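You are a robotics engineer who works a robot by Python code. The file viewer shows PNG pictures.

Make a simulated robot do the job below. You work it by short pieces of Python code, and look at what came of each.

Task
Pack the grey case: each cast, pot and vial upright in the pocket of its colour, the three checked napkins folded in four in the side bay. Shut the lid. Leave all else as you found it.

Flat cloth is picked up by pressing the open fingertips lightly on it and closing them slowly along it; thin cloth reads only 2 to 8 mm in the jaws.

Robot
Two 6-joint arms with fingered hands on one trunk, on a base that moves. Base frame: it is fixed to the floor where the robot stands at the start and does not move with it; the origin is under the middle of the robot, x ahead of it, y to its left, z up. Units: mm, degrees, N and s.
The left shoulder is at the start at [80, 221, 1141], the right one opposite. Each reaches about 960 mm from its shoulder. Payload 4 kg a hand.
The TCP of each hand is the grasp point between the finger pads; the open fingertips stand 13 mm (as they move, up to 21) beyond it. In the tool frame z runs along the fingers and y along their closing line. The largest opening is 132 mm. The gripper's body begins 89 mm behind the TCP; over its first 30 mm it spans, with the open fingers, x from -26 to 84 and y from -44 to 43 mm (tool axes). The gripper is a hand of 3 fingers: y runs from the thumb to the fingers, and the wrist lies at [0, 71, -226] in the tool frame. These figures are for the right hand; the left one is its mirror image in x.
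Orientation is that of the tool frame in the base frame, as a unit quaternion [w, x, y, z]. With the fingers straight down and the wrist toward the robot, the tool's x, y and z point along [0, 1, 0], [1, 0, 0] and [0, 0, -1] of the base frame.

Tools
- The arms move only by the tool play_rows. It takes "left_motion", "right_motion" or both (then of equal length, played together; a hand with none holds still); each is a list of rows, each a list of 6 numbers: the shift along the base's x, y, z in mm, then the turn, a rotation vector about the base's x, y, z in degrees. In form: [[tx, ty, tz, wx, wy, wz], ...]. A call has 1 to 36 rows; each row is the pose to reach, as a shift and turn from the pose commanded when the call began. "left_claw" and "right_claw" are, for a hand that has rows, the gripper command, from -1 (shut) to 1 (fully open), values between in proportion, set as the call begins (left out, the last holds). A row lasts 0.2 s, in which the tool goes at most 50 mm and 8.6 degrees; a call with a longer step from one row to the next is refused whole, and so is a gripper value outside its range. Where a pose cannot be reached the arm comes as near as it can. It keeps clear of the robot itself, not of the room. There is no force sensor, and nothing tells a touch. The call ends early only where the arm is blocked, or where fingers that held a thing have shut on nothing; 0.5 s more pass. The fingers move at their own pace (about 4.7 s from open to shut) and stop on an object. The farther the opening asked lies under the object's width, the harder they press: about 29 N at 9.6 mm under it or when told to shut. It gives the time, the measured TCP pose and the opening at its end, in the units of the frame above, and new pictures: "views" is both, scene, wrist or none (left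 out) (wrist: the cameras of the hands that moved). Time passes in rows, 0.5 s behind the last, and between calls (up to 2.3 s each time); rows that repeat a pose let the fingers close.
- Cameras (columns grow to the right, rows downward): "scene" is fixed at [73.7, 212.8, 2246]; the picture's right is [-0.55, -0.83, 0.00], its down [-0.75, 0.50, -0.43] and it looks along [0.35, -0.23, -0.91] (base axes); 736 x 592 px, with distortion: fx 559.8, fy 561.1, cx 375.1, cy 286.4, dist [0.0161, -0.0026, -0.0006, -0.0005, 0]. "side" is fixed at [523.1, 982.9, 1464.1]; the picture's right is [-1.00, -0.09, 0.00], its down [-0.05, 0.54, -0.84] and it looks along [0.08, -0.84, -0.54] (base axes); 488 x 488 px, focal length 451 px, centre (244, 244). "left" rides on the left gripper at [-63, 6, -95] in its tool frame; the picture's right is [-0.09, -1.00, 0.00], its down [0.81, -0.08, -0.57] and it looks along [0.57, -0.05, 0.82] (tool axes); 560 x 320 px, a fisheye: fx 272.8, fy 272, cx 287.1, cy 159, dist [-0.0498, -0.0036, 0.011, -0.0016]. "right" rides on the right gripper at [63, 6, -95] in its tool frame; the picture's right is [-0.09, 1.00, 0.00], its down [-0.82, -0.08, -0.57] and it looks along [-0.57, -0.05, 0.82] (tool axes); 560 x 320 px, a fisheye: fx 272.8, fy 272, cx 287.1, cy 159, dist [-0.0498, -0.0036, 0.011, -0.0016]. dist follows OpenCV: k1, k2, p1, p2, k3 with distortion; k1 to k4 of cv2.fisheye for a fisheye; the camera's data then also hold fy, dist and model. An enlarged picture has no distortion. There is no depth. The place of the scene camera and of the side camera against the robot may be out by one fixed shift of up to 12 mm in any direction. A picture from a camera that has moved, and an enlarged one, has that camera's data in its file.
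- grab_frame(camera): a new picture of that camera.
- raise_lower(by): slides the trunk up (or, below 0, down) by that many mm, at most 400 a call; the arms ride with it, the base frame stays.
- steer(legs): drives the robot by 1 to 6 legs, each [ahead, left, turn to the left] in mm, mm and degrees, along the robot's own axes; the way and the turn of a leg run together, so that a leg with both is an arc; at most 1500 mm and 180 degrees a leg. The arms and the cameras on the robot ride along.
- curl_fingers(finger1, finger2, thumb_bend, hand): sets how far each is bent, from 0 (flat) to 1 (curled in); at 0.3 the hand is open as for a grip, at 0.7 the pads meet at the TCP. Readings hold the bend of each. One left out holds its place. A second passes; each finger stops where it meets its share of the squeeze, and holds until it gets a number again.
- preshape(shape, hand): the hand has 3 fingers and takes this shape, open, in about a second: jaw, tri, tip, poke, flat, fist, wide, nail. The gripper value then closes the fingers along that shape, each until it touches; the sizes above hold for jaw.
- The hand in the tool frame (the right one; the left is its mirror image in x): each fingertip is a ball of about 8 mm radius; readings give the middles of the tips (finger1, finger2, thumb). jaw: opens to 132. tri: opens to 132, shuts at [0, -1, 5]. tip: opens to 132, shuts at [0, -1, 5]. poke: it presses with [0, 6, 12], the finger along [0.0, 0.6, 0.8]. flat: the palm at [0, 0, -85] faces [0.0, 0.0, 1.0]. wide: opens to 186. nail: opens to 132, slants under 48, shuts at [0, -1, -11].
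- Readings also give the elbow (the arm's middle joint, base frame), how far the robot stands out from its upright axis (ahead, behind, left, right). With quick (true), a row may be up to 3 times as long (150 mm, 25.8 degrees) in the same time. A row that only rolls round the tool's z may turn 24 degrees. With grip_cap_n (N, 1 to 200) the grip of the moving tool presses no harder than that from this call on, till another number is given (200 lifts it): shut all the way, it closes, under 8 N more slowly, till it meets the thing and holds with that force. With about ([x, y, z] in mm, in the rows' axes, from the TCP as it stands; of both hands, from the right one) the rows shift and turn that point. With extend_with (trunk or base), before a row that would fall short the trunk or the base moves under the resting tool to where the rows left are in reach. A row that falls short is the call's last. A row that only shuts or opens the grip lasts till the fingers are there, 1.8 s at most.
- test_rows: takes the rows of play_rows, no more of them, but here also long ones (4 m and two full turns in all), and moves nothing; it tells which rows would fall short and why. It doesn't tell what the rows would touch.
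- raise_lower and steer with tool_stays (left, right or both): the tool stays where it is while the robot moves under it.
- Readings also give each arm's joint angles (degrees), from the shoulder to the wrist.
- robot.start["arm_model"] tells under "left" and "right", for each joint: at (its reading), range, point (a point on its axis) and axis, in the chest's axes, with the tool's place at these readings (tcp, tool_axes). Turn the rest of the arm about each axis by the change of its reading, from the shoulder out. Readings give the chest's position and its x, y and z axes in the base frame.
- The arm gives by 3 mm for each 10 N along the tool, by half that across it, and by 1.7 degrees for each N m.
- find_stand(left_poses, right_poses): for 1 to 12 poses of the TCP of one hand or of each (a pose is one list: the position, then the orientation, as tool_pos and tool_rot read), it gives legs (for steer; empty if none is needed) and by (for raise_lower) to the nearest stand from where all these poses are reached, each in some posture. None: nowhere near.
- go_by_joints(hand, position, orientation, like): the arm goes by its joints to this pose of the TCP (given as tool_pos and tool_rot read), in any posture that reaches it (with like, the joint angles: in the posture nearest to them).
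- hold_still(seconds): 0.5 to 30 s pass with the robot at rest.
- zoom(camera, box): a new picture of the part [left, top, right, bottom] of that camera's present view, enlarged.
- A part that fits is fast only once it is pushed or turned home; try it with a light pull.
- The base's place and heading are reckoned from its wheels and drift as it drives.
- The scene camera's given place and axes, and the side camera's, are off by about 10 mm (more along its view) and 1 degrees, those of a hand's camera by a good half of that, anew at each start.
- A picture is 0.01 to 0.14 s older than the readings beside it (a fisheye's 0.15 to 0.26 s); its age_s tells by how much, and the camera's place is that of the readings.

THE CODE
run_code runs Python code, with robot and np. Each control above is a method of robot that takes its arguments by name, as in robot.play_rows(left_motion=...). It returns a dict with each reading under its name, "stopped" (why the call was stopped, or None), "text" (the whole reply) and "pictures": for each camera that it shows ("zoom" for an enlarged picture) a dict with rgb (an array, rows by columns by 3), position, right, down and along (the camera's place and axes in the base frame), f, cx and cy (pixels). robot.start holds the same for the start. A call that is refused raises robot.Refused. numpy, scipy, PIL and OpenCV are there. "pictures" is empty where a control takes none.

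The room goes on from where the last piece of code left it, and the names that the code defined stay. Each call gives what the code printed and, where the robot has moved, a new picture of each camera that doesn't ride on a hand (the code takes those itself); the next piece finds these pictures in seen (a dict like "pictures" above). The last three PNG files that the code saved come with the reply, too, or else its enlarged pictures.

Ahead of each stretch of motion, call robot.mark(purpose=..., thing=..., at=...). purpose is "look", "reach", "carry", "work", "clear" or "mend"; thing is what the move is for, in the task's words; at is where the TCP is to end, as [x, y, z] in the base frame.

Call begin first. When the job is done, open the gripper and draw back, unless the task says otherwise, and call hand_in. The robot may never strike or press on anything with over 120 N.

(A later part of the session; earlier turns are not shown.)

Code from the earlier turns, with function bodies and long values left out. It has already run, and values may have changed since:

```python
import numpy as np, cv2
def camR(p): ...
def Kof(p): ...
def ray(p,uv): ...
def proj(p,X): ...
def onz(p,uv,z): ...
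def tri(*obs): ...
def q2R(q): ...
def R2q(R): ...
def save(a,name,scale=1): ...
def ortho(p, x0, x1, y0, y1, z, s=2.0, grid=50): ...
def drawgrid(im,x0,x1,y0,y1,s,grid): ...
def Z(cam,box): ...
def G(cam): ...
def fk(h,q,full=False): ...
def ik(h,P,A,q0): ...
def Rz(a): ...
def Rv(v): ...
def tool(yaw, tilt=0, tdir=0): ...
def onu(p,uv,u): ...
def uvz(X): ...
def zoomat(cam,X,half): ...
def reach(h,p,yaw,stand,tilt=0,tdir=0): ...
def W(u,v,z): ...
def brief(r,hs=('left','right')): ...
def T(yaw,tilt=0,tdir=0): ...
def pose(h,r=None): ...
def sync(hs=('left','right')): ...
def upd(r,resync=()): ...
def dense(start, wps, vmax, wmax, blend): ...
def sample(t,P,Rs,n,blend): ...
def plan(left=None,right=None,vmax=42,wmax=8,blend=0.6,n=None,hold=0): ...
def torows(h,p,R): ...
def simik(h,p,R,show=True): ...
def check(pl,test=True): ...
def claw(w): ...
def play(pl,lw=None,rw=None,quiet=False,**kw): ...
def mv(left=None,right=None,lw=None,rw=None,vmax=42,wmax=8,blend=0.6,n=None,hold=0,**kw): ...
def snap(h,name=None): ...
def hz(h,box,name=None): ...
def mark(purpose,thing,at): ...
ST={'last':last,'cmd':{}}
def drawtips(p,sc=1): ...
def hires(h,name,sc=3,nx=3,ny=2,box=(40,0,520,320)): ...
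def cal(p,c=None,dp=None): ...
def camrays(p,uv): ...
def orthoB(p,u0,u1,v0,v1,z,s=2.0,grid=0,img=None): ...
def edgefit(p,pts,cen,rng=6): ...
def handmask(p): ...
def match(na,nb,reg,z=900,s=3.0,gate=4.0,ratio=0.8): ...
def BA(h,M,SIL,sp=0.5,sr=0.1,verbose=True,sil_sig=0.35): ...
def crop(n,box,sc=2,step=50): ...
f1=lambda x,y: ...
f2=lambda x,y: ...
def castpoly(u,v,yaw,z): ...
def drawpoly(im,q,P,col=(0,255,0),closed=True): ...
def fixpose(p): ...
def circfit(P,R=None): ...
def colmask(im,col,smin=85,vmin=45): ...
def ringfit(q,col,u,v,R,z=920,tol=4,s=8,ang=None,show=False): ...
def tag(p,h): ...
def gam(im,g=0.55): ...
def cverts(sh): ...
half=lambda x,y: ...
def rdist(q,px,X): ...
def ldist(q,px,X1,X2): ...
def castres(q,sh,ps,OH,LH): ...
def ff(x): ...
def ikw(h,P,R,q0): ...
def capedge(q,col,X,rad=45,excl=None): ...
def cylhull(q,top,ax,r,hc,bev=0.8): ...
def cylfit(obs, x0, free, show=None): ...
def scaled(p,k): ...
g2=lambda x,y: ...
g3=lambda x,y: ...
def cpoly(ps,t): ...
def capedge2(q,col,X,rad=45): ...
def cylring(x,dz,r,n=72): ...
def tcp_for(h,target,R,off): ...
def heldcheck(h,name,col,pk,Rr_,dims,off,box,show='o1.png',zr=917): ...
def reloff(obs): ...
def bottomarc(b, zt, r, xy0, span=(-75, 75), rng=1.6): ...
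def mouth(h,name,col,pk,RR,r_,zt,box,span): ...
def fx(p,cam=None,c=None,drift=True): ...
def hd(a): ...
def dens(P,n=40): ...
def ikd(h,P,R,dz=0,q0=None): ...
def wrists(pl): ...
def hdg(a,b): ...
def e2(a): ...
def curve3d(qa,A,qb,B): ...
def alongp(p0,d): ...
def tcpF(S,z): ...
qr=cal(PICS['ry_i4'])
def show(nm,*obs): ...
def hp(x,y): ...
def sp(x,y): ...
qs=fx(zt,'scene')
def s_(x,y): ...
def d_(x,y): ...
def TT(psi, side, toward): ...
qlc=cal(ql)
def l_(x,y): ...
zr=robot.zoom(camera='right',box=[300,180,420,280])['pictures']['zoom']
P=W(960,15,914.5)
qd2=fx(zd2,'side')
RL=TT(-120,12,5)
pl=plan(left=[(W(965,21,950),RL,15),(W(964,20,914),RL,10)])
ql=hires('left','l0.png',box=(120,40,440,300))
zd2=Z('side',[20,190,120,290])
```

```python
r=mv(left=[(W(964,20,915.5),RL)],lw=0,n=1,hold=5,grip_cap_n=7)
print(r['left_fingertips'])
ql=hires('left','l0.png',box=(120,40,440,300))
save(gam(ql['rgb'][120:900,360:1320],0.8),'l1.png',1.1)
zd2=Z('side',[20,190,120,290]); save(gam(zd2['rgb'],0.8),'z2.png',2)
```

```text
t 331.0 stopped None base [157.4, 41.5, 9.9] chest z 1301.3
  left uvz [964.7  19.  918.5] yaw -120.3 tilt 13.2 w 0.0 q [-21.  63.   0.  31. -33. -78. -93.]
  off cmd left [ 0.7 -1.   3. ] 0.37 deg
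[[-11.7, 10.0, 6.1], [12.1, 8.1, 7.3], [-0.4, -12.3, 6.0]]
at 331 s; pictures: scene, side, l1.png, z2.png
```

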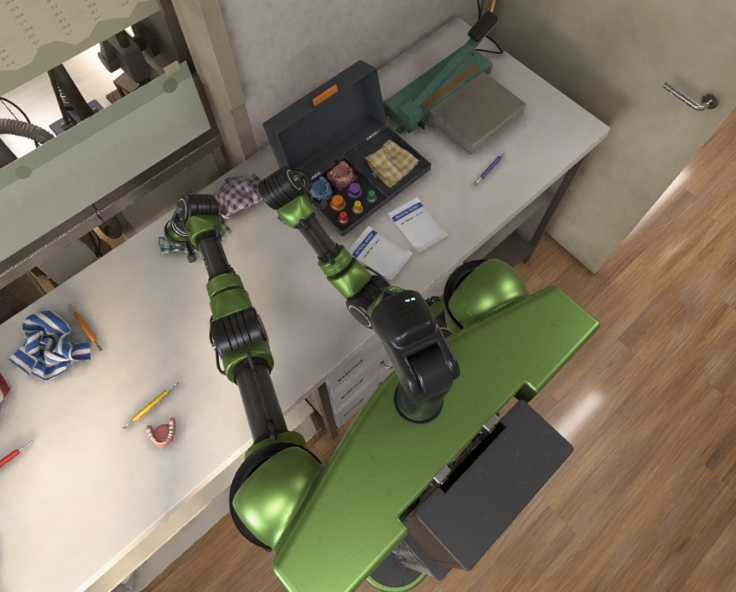

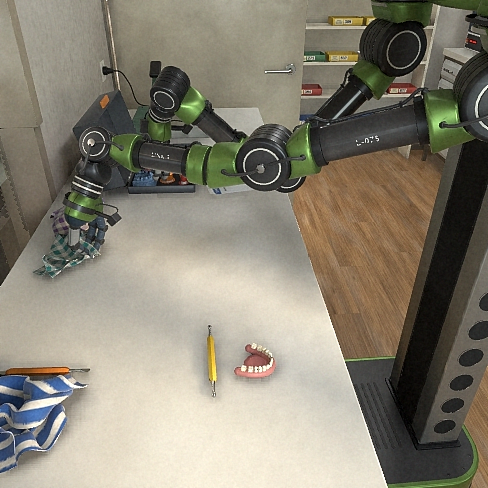

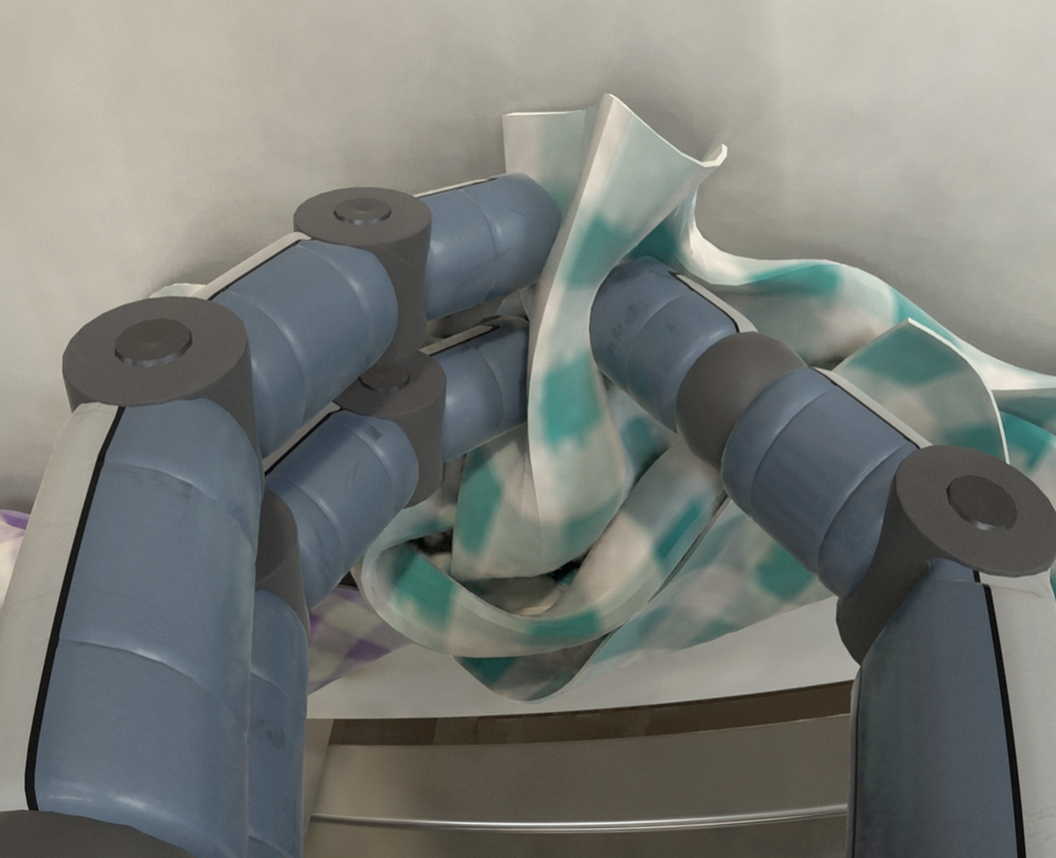

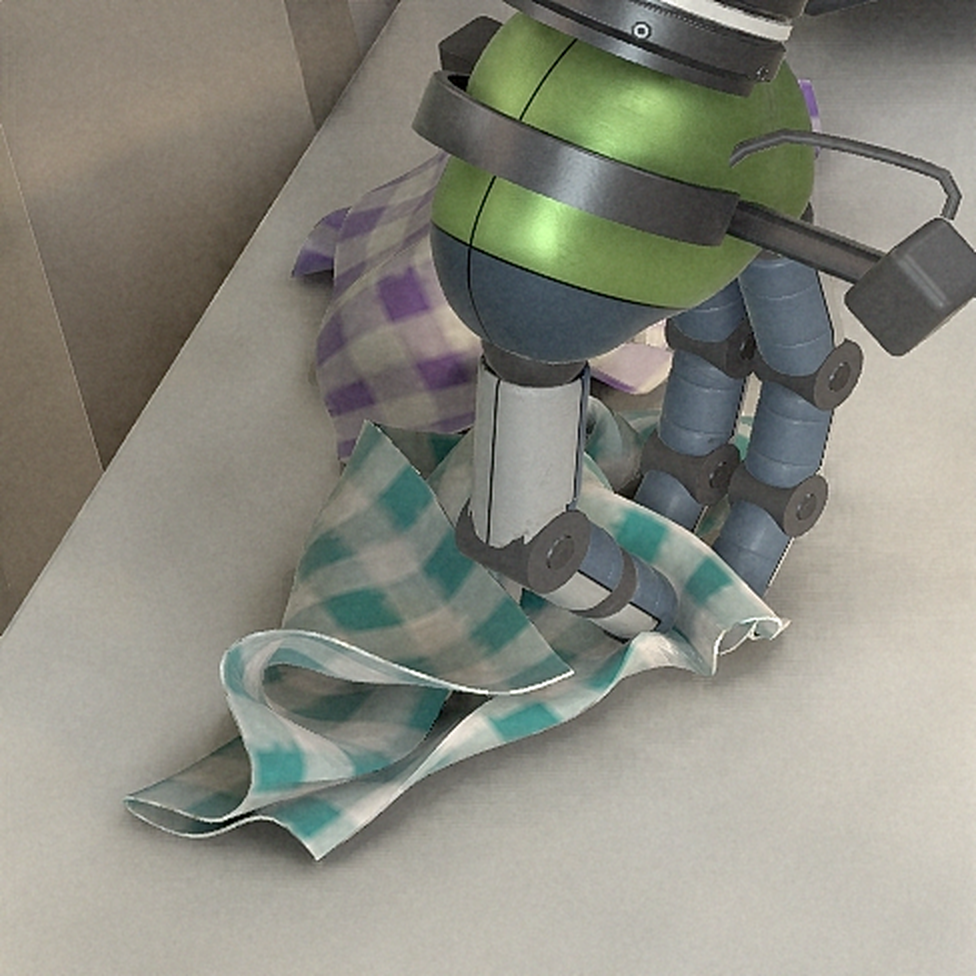

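```python
mark('carry','teal checked napkin',W(900,75,975))
pl=plan(left=[(W(955,26,945),TT(-118,11,5),12),(W(900,75,975),TT(-108,6,6),22)])
check(pl)
r=play(pl)
print(r['left_fingertips'])
p=G('left'); save(gam(p['rgb'],0.8),'l.png',2)
zd2=Z('side',[20,180,150,310]); save(gam(zd2['rgb'],0.8),'z2.png',2)
p=G('right'); save(gam(p['rgb'],0.8),'r.png',2)
```

```text
left rows 7 maxerr 0 at 4 min [ -21.   53.    0.   33.  -35. -105. -100.] max [-18.  62.   0.  61. -33. -80. -93.] end [ -18.   53.    0.   61.  -35. -105. -100.]
every row is in reach
left fingertips at the last pose, as now bent (base frame): [[863.0, 211.0, 968.0], [887.0, 210.0, 970.0], [877.0, 229.0, 968.0]]
t 333.4 stopped None base [157.4, 41.5, 9.9] chest z 1301.1
  left uvz [898.9  75.1 974.4] yaw -108.3 tilt 8.5 w 0.0 q [ -19.   52.    0.   62.  -35. -105. -100.]
  off cmd left [-1.1  0.1 -0.6] 0.09 deg
[[-11.7, 8.9, 4.5], [11.8, 7.1, 6.1], [0.3, -8.5, 4.6]]
at 334 s; pictures: scene, side, l.png, z2.png, r.png
```

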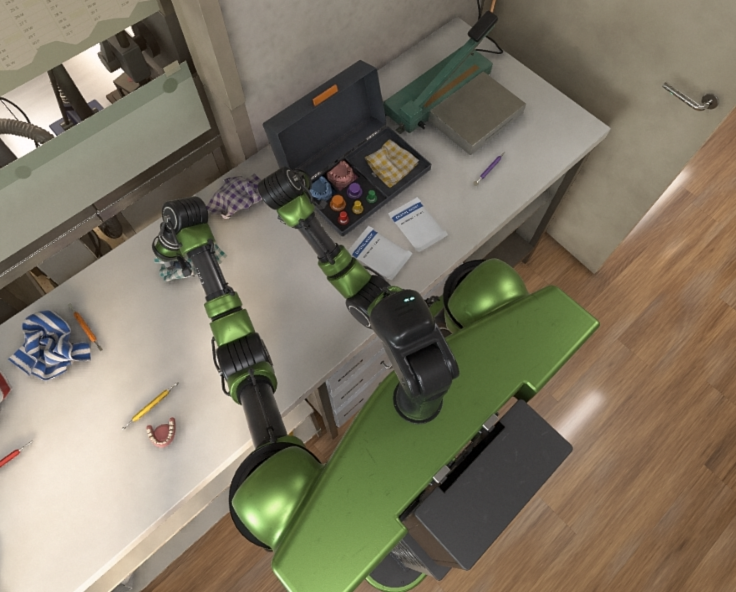

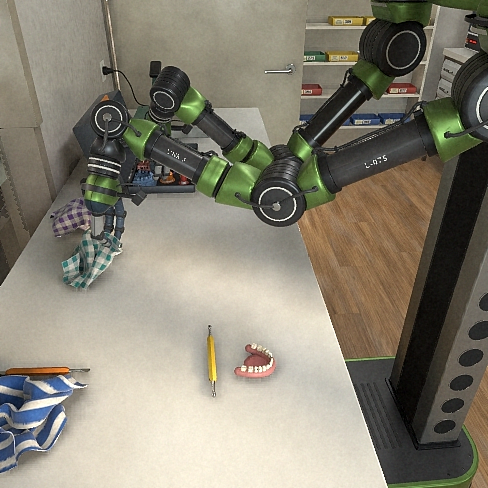

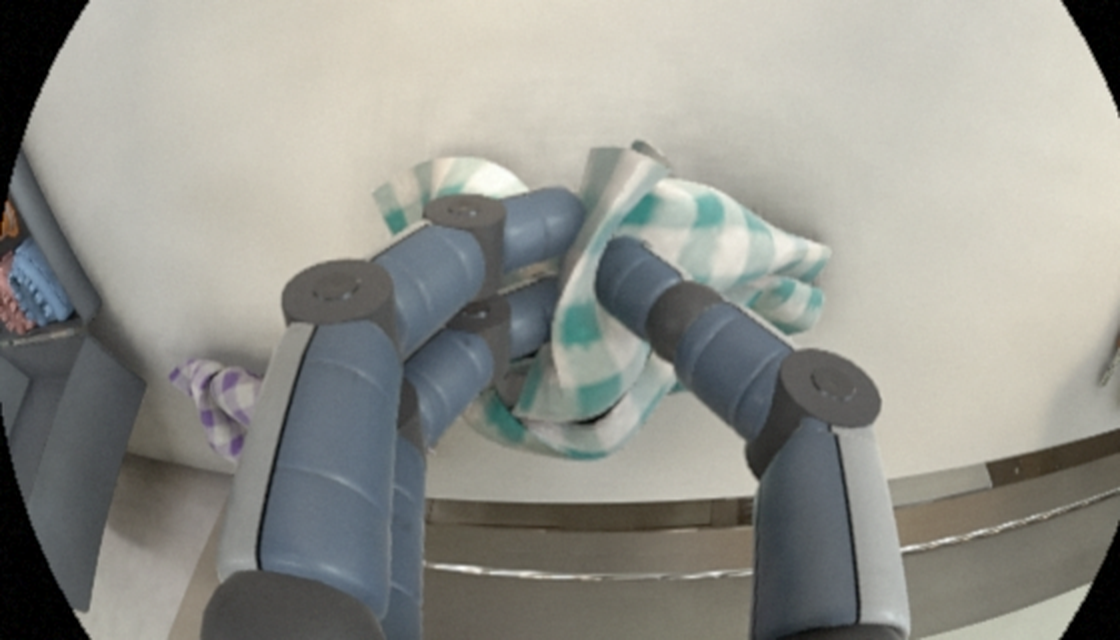

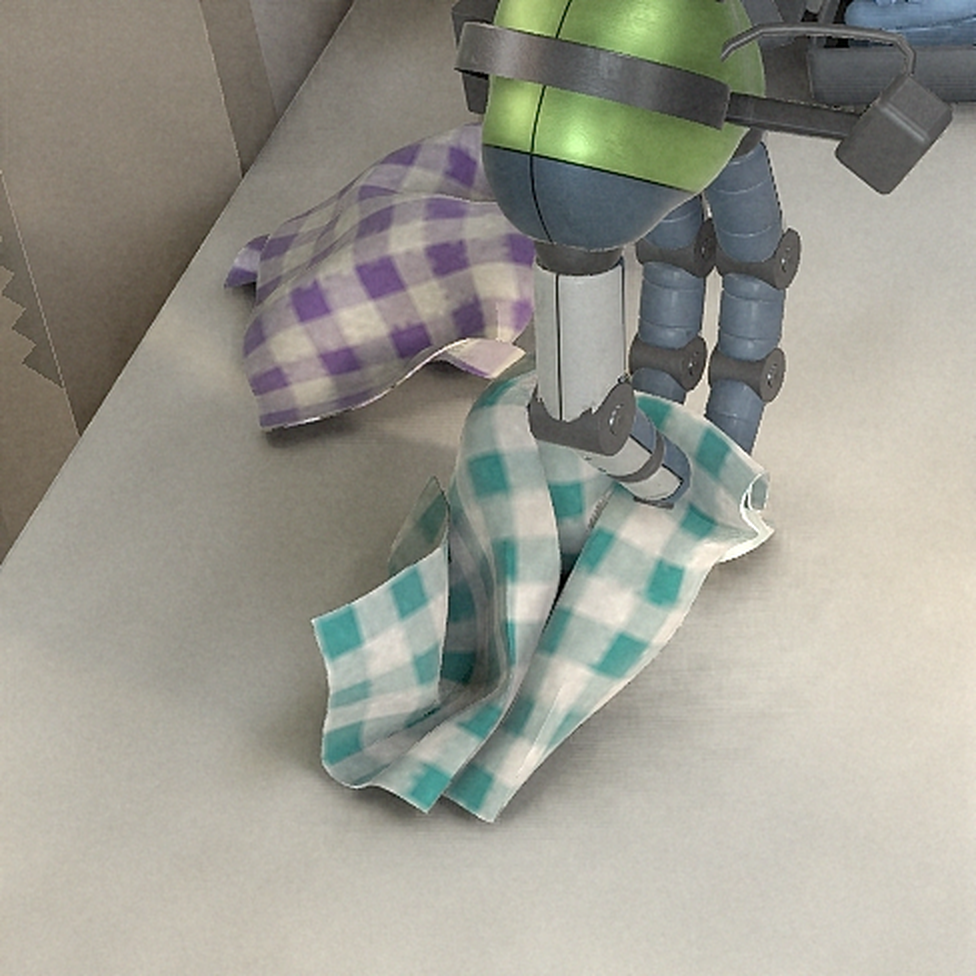

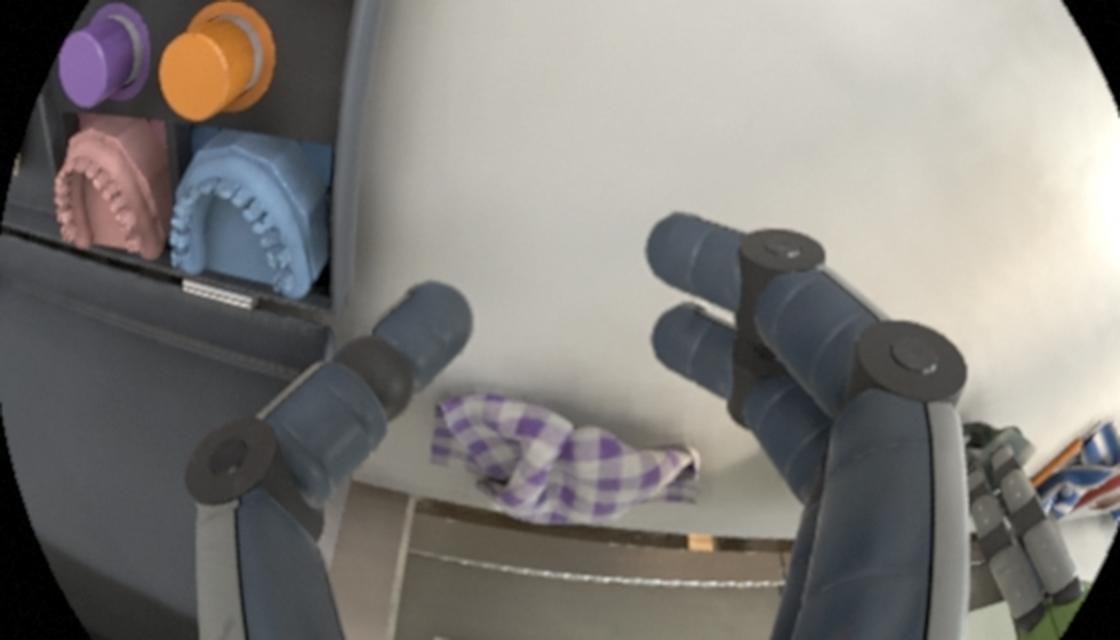

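```python
ql=hires('left','l0.png',box=(150,40,440,260))
save(gam(ql['rgb'][120:780,450:1320],0.8),'l1.png',1.2)
zt=Z('scene',[150,215,245,291]); save(gam(zt['rgb'],0.8),'z1.png',1.4)
zd2=Z('side',[85,220,135,270]); save(gam(zd2['rgb'],0.8),'z2.png',1.8)
```

```text
at 334 s; pictures: l1.png, z1.png, z2.png
```

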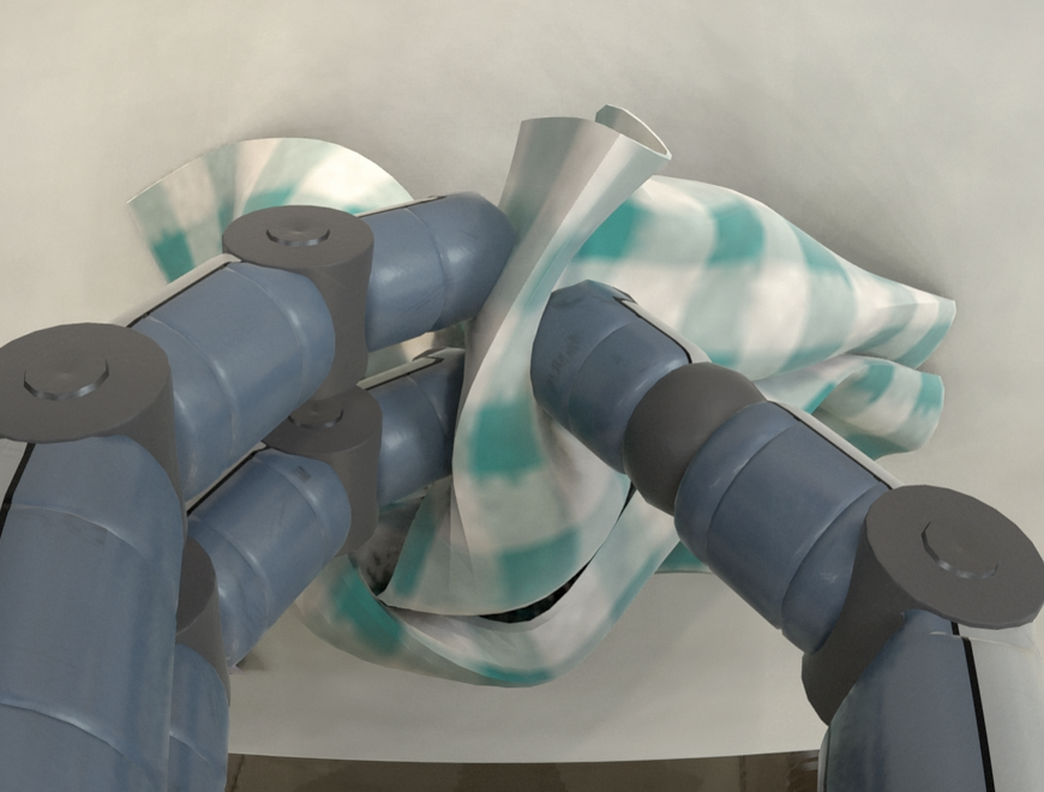

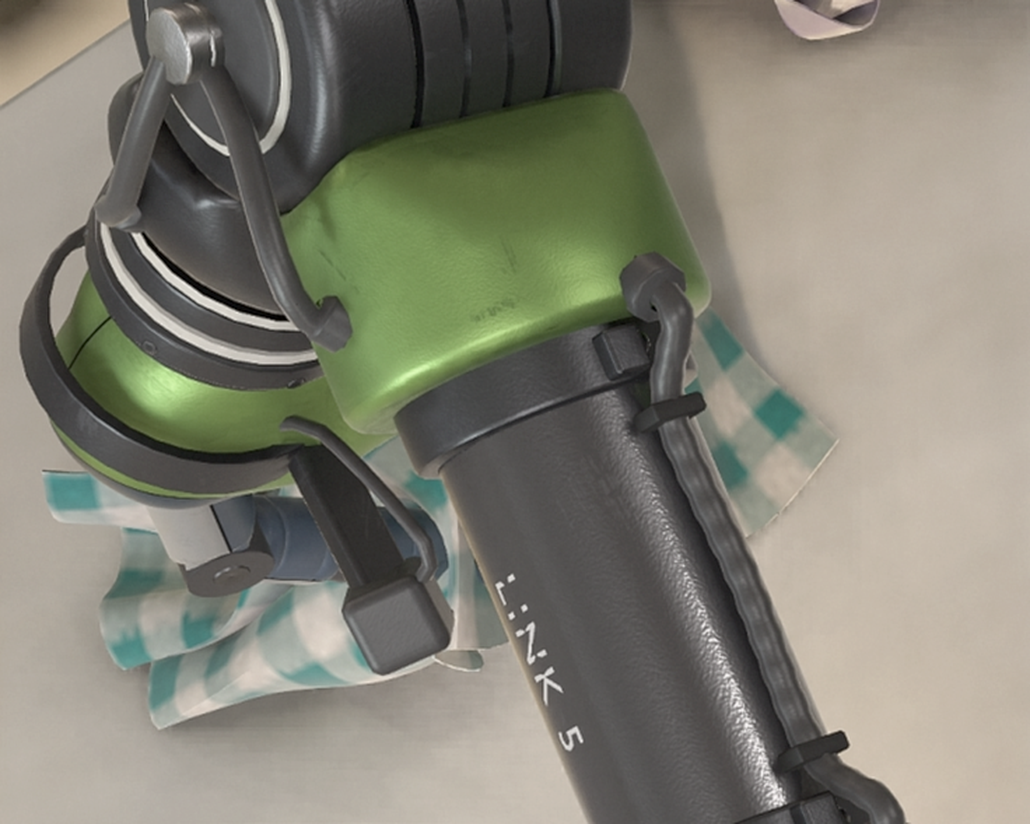

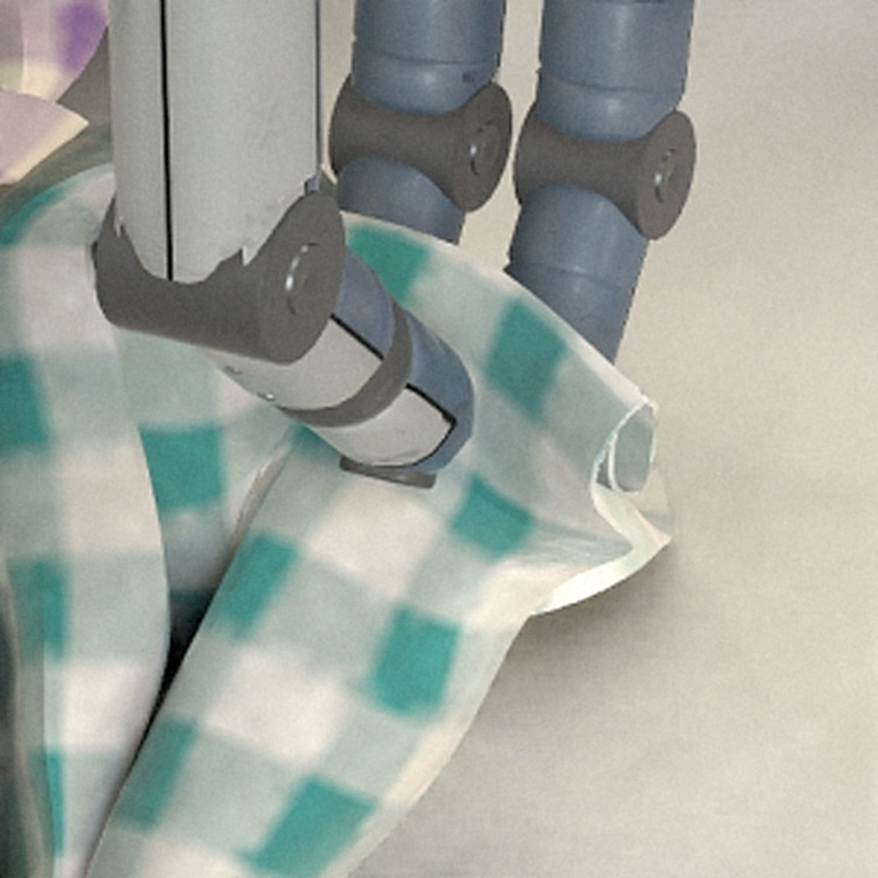

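```python
qs=fx(zt,'scene'); qlc=cal(ql)
T2=onz(qs,(839/1.4,440/1.4),902); print('T2 scene',uvz(T2), uvz(onz(qs,(748/1.4,537/1.4),902)), uvz(onz(qs,(705/1.4,310/1.4),904)))
def l_(x,y): return (x/1.2+450,y/1.2+120)
for a in [(127,203),(200,155),(280,138),(360,160),(410,198),(168,282)]: print(a,uvz(onz(qlc,l_(*a),902)))
print(uvz(tri((qs,(839/1.4,440/1.4)),(qlc,l_(127,203)))[0]))
pl=plan(left=[(W(835,70,968),TT(-106,8,18),25)],right=[(W(815,-90,975),TT(105,2,30),30)])
check(pl); print(wrists(pl))
```

```text
T2 scene [895.9 -20.7 902. ] [889.3  12.2 902. ] [947.5 -18.1 904. ]
(127, 203) [897.1 -15.9 902. ]
(200, 155) [890.3   5.  902. ]
(280, 138) [890.4  23.  902. ]
(360, 160) [898.2  37.5 902. ]
(410, 198) [908.   45.1 902. ]
(168, 282) [918. -14. 902.]
[900.8 -22.  893.3]
left rows 5 maxerr 0 at 1 min [ -18.   41.    0.   66.  -33. -114. -100.] max [ -16.   50.    0.   83.  -24. -107.  -99.] end [ -16.   41.    0.   83.  -24. -114.  -99.]
right rows 5 maxerr 38 at 4 min [  -6.   37.    0.   74.  -35. -115. -122.] max [  -5.   44.    0.   96.  -11. -112. -106.] end [  -5.   44.    0.   74.  -11. -115. -106.]
right hand would fall short: row 2, 3, 4, 5 (row 2: joint 5 at its end (1 is at the shoulder); short by 3.0 mm and 1.0 degrees; the last pose is in reach with the trunk moved by 100.0 mm; with extend_with the robot looks for a place from which the rows are in reach)
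left fingertips at the last pose, as now bent (base frame): [[800.0, 196.0, 964.0], [824.0, 195.0, 966.0], [814.0, 211.0, 960.0]]
right fingertips at the last pose, as now bent (base frame): [[797.0, 62.0, 984.0], [819.0, 72.0, 983.0], [828.0, 23.0, 956.0]]
[207. 205. 207. 212. 221.]
at 334 s; pictures: scene, side
```

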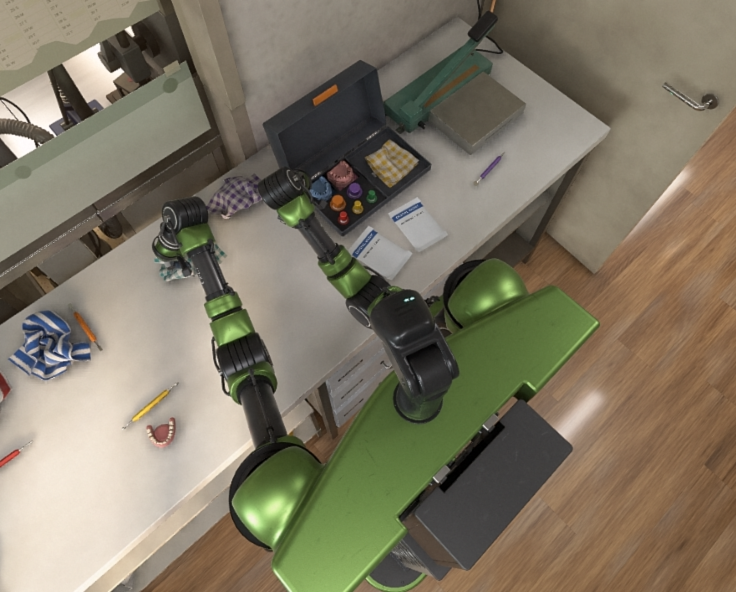

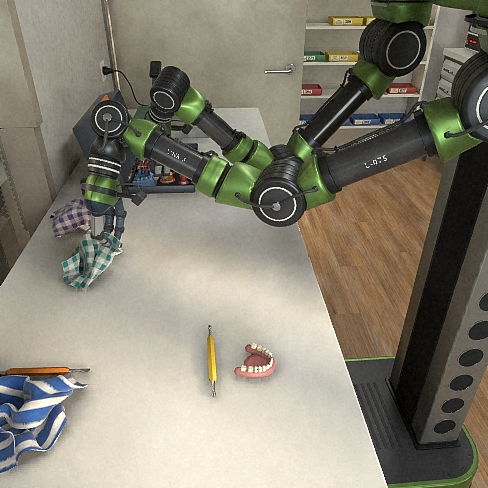

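```python
mark('carry','teal checked napkin',W(772,52,970))
r=robot.raise_lower(by=165,tool_stays='both'); upd(r,resync=('left','right')); brief(r)
pl=plan(left=[(W(772,52,970),TT(-106,4,16),24)],right=[(W(785,-100,985),TT(102,2,30),30)])
check(pl); print(wrists(pl))
```

```text
t 336.8 stopped None base [157.4, 41.5, 9.9] chest z 1463.3
  left uvz [900.5  75.1 973.8] yaw -108.3 tilt 8.5 w 0.0 q [-19.  48.   0.  42. -34. -85. -86.]
  right uvz [ 823.  -210.7 1000.4] yaw 112.0 tilt 8.1 w 38.7 q [  -5.   24.    0.   88.  -37.  -90. -111.]
left rows 6 maxerr 0 at 5 min [ -21.   27.    0.   50.  -32. -103.  -91.] max [-19.  44.   0.  79. -25. -89. -88.] end [ -21.   27.    0.   79.  -25. -103.  -91.]
right rows 6 maxerr 0 at 4 min [  -5.   25.    0.   77.  -33. -107. -110.] max [  -5.   29.    0.   86.  -11.  -94. -100.] end [  -5.   29.    0.   77.  -11. -107. -100.]
every row is in reach
left fingertips at the last pose, as now bent (base frame): [[740.0, 168.0, 968.0], [764.0, 167.0, 968.0], [754.0, 184.0, 963.0]]
right fingertips at the last pose, as now bent (base frame): [[770.0, 48.0, 995.0], [793.0, 57.0, 994.0], [799.0, 7.0, 968.0]]
[204. 198. 195. 195. 199. 206.]
at 337 s; pictures: scene, side
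```

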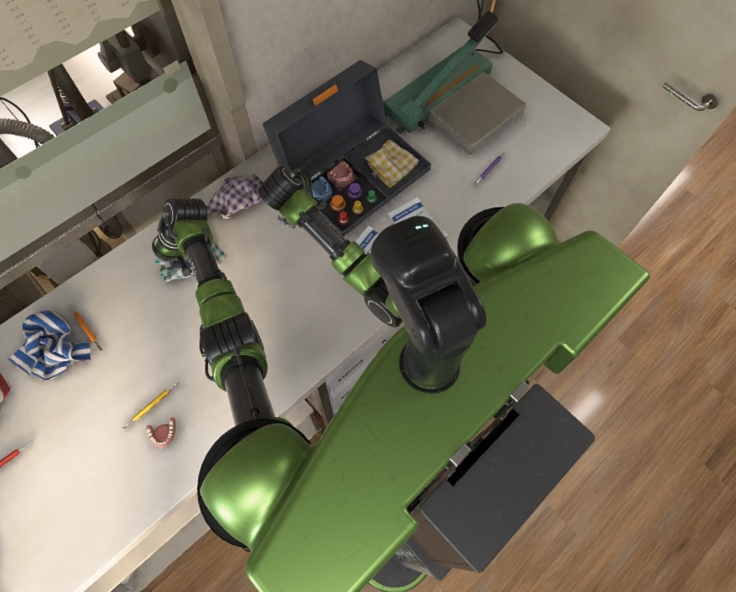

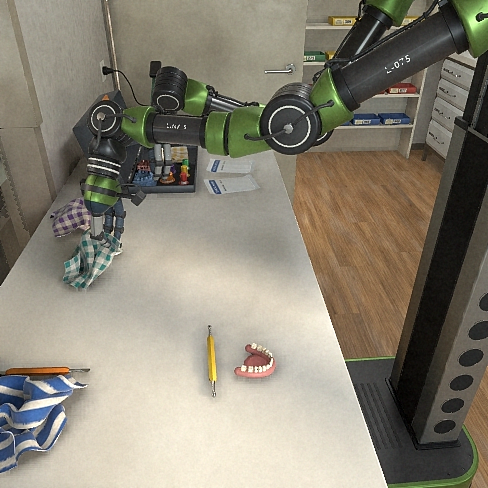

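```python
pl=plan(left=[(W(772,55,970),TT(-106,4,16),24)],right=[(W(785,-100,975),TT(100,1,34),30)])
r=play(pl,rw=4)
p=G('left'); save(gam(p['rgb'],0.8),'l.png',2)
pr=G('right'); save(gam(pr['rgb'],0.8),'r.png',2)
zt=Z('scene',[175,225,295,345]); save(gam(zt['rgb'],0.8),'z1.png',1.4)
```

```text
t 339.2 stopped None base [157.4, 41.5, 9.9] chest z 1463.2
  left uvz [770.9  55.2 971.1] yaw -106.6 tilt 16.4 w 0.0 q [ -21.   27.    0.   80.  -25. -104.  -91.]
  right uvz [ 785.1 -100.2  976.4] yaw 99.6 tilt 33.9 w 3.0 q [  -3.   28.    0.   77.   -6. -105.  -98.]
  off cmd left [-1.1  0.2  1.1] 0.15 deg
  off cmd right [ 0.1 -0.2  1.4] 0.22 deg
at 339 s; pictures: scene, side, l.png, r.png, z1.png
```

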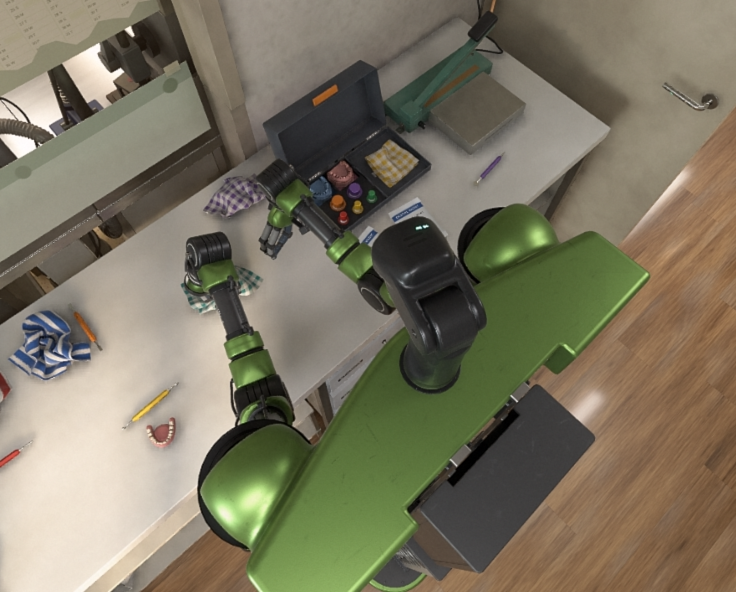

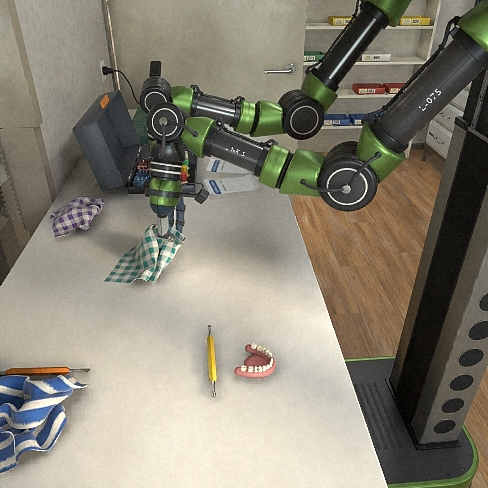

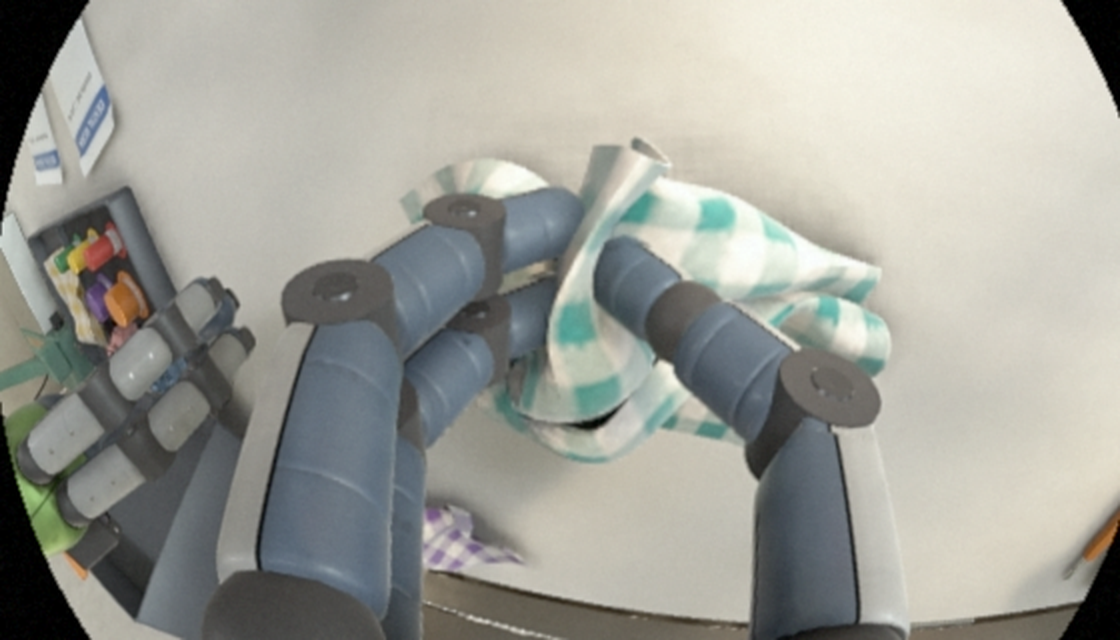

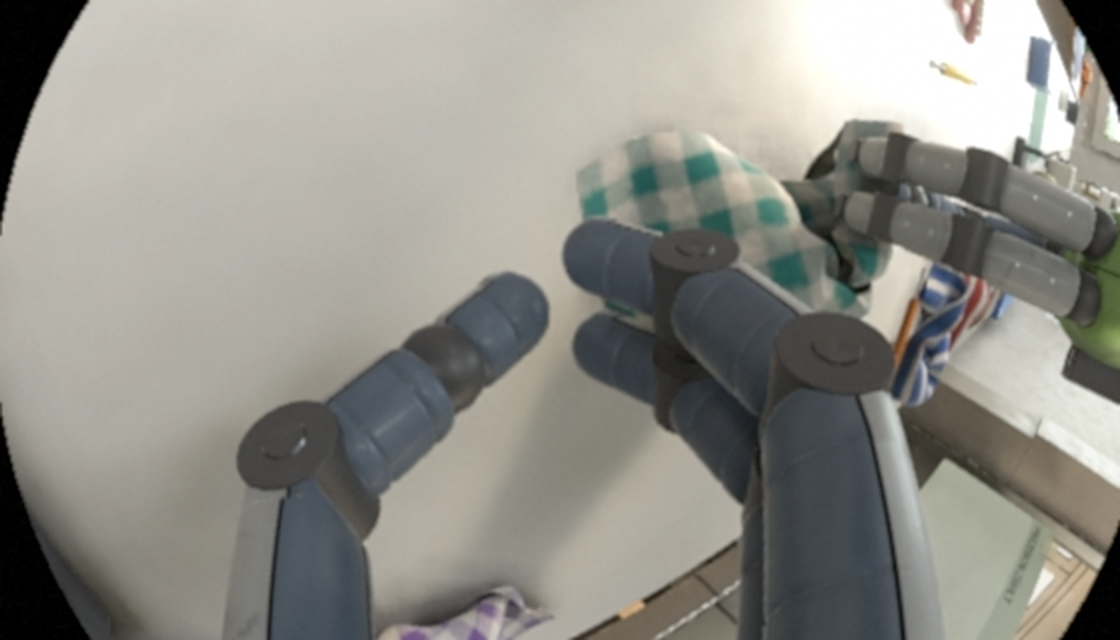

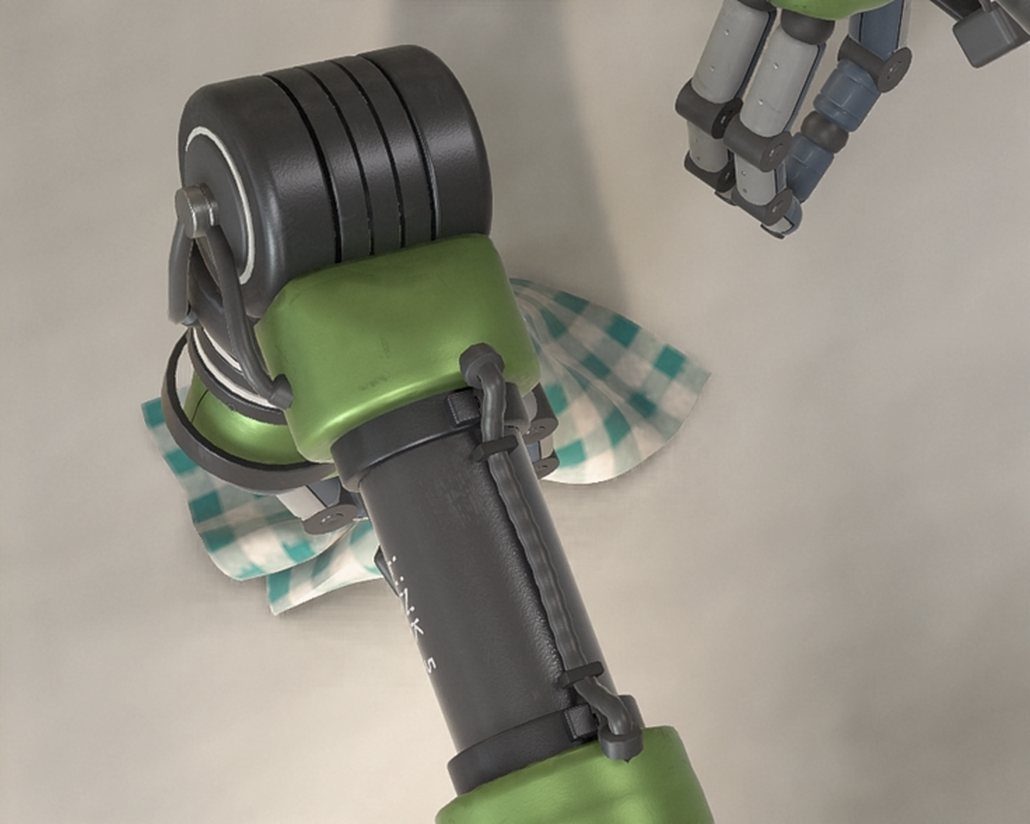

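```python
qs=fx(zt,'scene'); qr=cal(pr)
for a in [(710,373),(680,428),(625,470),(585,483),(620,315),(530,281)]: print(a,uvz(onz(qs,(a[0]/1.4,a[1]/1.4),902)))
for a in [(577,172),(625,142),(680,130),(583,220)]: print('r',a,uvz(onz(qr,(a[0]/2,a[1]/2),902)))
print(uvz(tri((qs,(710/1.4,373/1.4)),(qr,(577/2,172/2)))[0]))
print(ST['last']['right_fingertips'])
zd2=Z('side',[95,195,215,315]); save(gam(zd2['rgb'],0.8),'z2.png',2)
```

```text
Traceback (most recent call last):
  File "code206", line 1, in <module>
    qs=fx(zt,'scene'); qr=cal(pr)
                          ~~~^^^^
KeyError: 'hand'
at 339 s; pictures: none, as the robot has not moved
```

```python
qr0=hires('right','r0.png',box=(240,30,500,220)); qr=cal(qr0)
save(gam(qr0['rgb'][90:660,720:1500],0.8),'r1.png',1.3)
for a in [(710,373),(680,428),(625,470),(585,483),(620,315),(530,281)]: print(a,uvz(onz(qs,(a[0]/1.4,a[1]/1.4),902)))
for a in [(577,172),(625,142),(680,130),(583,220)]: print('r',a,uvz(onz(qr,(a[0]*1.5,a[1]*1.5),902)))
print(uvz(tri((qs,(710/1.4,373/1.4)),(qr,(577*1.5,172*1.5)))[0]))
print(ST['last']['right_fingertips'])
zd2=Z('side',[95,195,215,315]); save(gam(zd2['rgb'],0.8),'z2.png',2)
```

```text
(710, 373) [773.9 -47.3 902. ]
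(680, 428) [763.3 -24.3 902. ]
(625, 470) [763.5   2.  902. ]
(585, 483) [769.6  16.5 902. ]
(620, 315) [817.4 -37.4 902. ]
(530, 281) [853.  -20.9 902. ]
r (577, 172) [774.9 -46.1 902. ]
r (625, 142) [765.1 -24.9 902. ]
r (680, 130) [761.2   3.4 902. ]
r (583, 220) [793.7 -42.6 902. ]
[774.  -47.1 903. ]
[[12.6, 10.3, 5.2], [-12.2, 8.9, 4.6], [0.4, -11.0, 4.0]]
at 339 s; pictures: r1.png, z2.png
```

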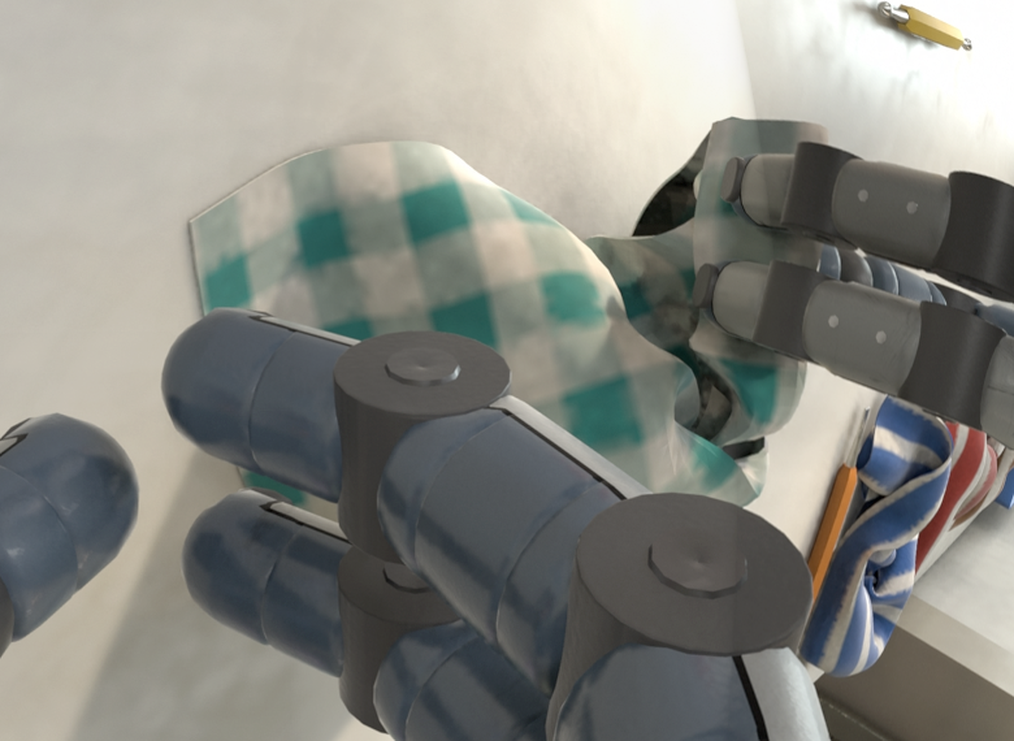

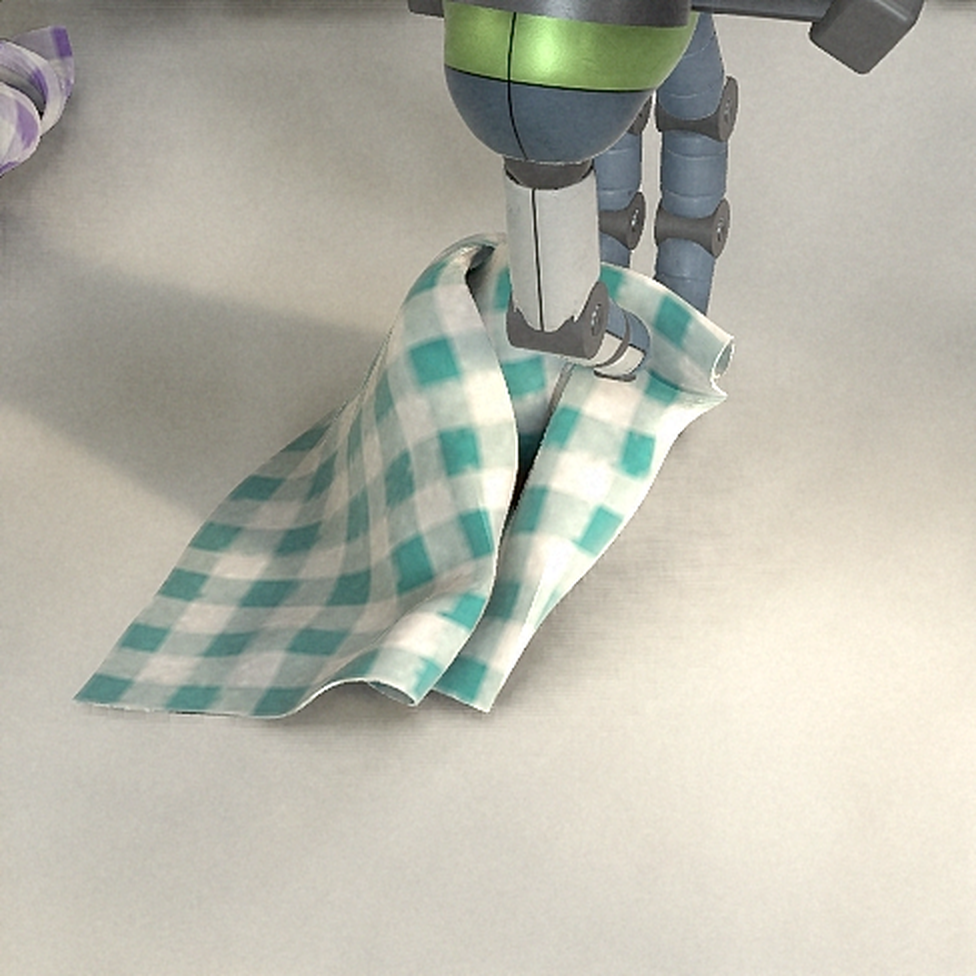

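```python
RP=TT(101,0,30)
th=np.array(ST['last']['right_fingertips'][2])
Pp=W(792,-31.5,906.8)-RP@th; print(uvz(Pp))
mark('reach','teal checked napkin',Pp)
pl=plan(right=[(Pp+W(0,-8,30)-W(0,0,0),RP,26),(Pp,RP,11)])
check(pl)
r=play(pl)
mark('work','teal checked napkin',W(745,120,965))
pl=plan(left=[(W(745,120,965),TT(-100,2,30),16)])
check(pl)
r=play(pl,grip_cap_n=12); print(r['left_fingertips'])
p=G('left'); save(gam(p['rgb'],0.8),'l.png',2)
pr=G('right'); save(gam(pr['rgb'],0.8),'r.png',2)
zd2=Z('side',[95,195,215,315]); save(gam(zd2['rgb'],0.8),'z2.png',2)
```

```text
[791.  -24.  915.8]
right rows 6 maxerr 0 at 4 min [ -13.   29.    0.   64.  -10. -103.  -96.] max [ -6.  30.   0.  75.  -8. -95. -89.] end [-13.  30.   0.  64. -10. -95. -89.]
every row is in reach
right fingertips at the last pose, as now bent (base frame): [[769.0, 110.0, 917.0], [792.0, 119.0, 917.0], [787.0, 97.0, 907.0]]
t 341.0 stopped None base [157.4, 41.5, 9.9] chest z 1463.3
  right uvz [790.5 -25.  917.2] yaw 100.8 tilt 29.8 w 2.9 q [-13.  30.   0.  65. -10. -95. -89.]
  off cmd right [-0.4 -0.9  1.4] 0.28 deg
left rows 5 maxerr 0 at 0 min [ -18.   21.    0.   82.  -22. -105.  -95.] max [  -8.   25.    0.   87.  -10. -104.  -92.] end [  -8.   21.    0.   87.  -10. -105.  -95.]
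every row is in reach
left fingertips at the last pose, as now bent (base frame): [[703.0, 229.0, 965.0], [727.0, 230.0, 964.0], [715.0, 244.0, 957.0]]
t 342.7 stopped None base [157.4, 41.5, 9.9] chest z 1463.2
  left uvz [743.8 120.6 965.7] yaw -100.4 tilt 30.2 w 0.0 q [  -8.   20.    0.   88.  -10. -106.  -95.]
  off cmd left [-1.2  0.6  0.7] 0.22 deg
[[-12.5, 8.1, 5.0], [11.8, 7.1, 6.1], [-0.2, -8.3, 4.0]]
at 343 s; pictures: scene, side, l.png, r.png, z2.png
```

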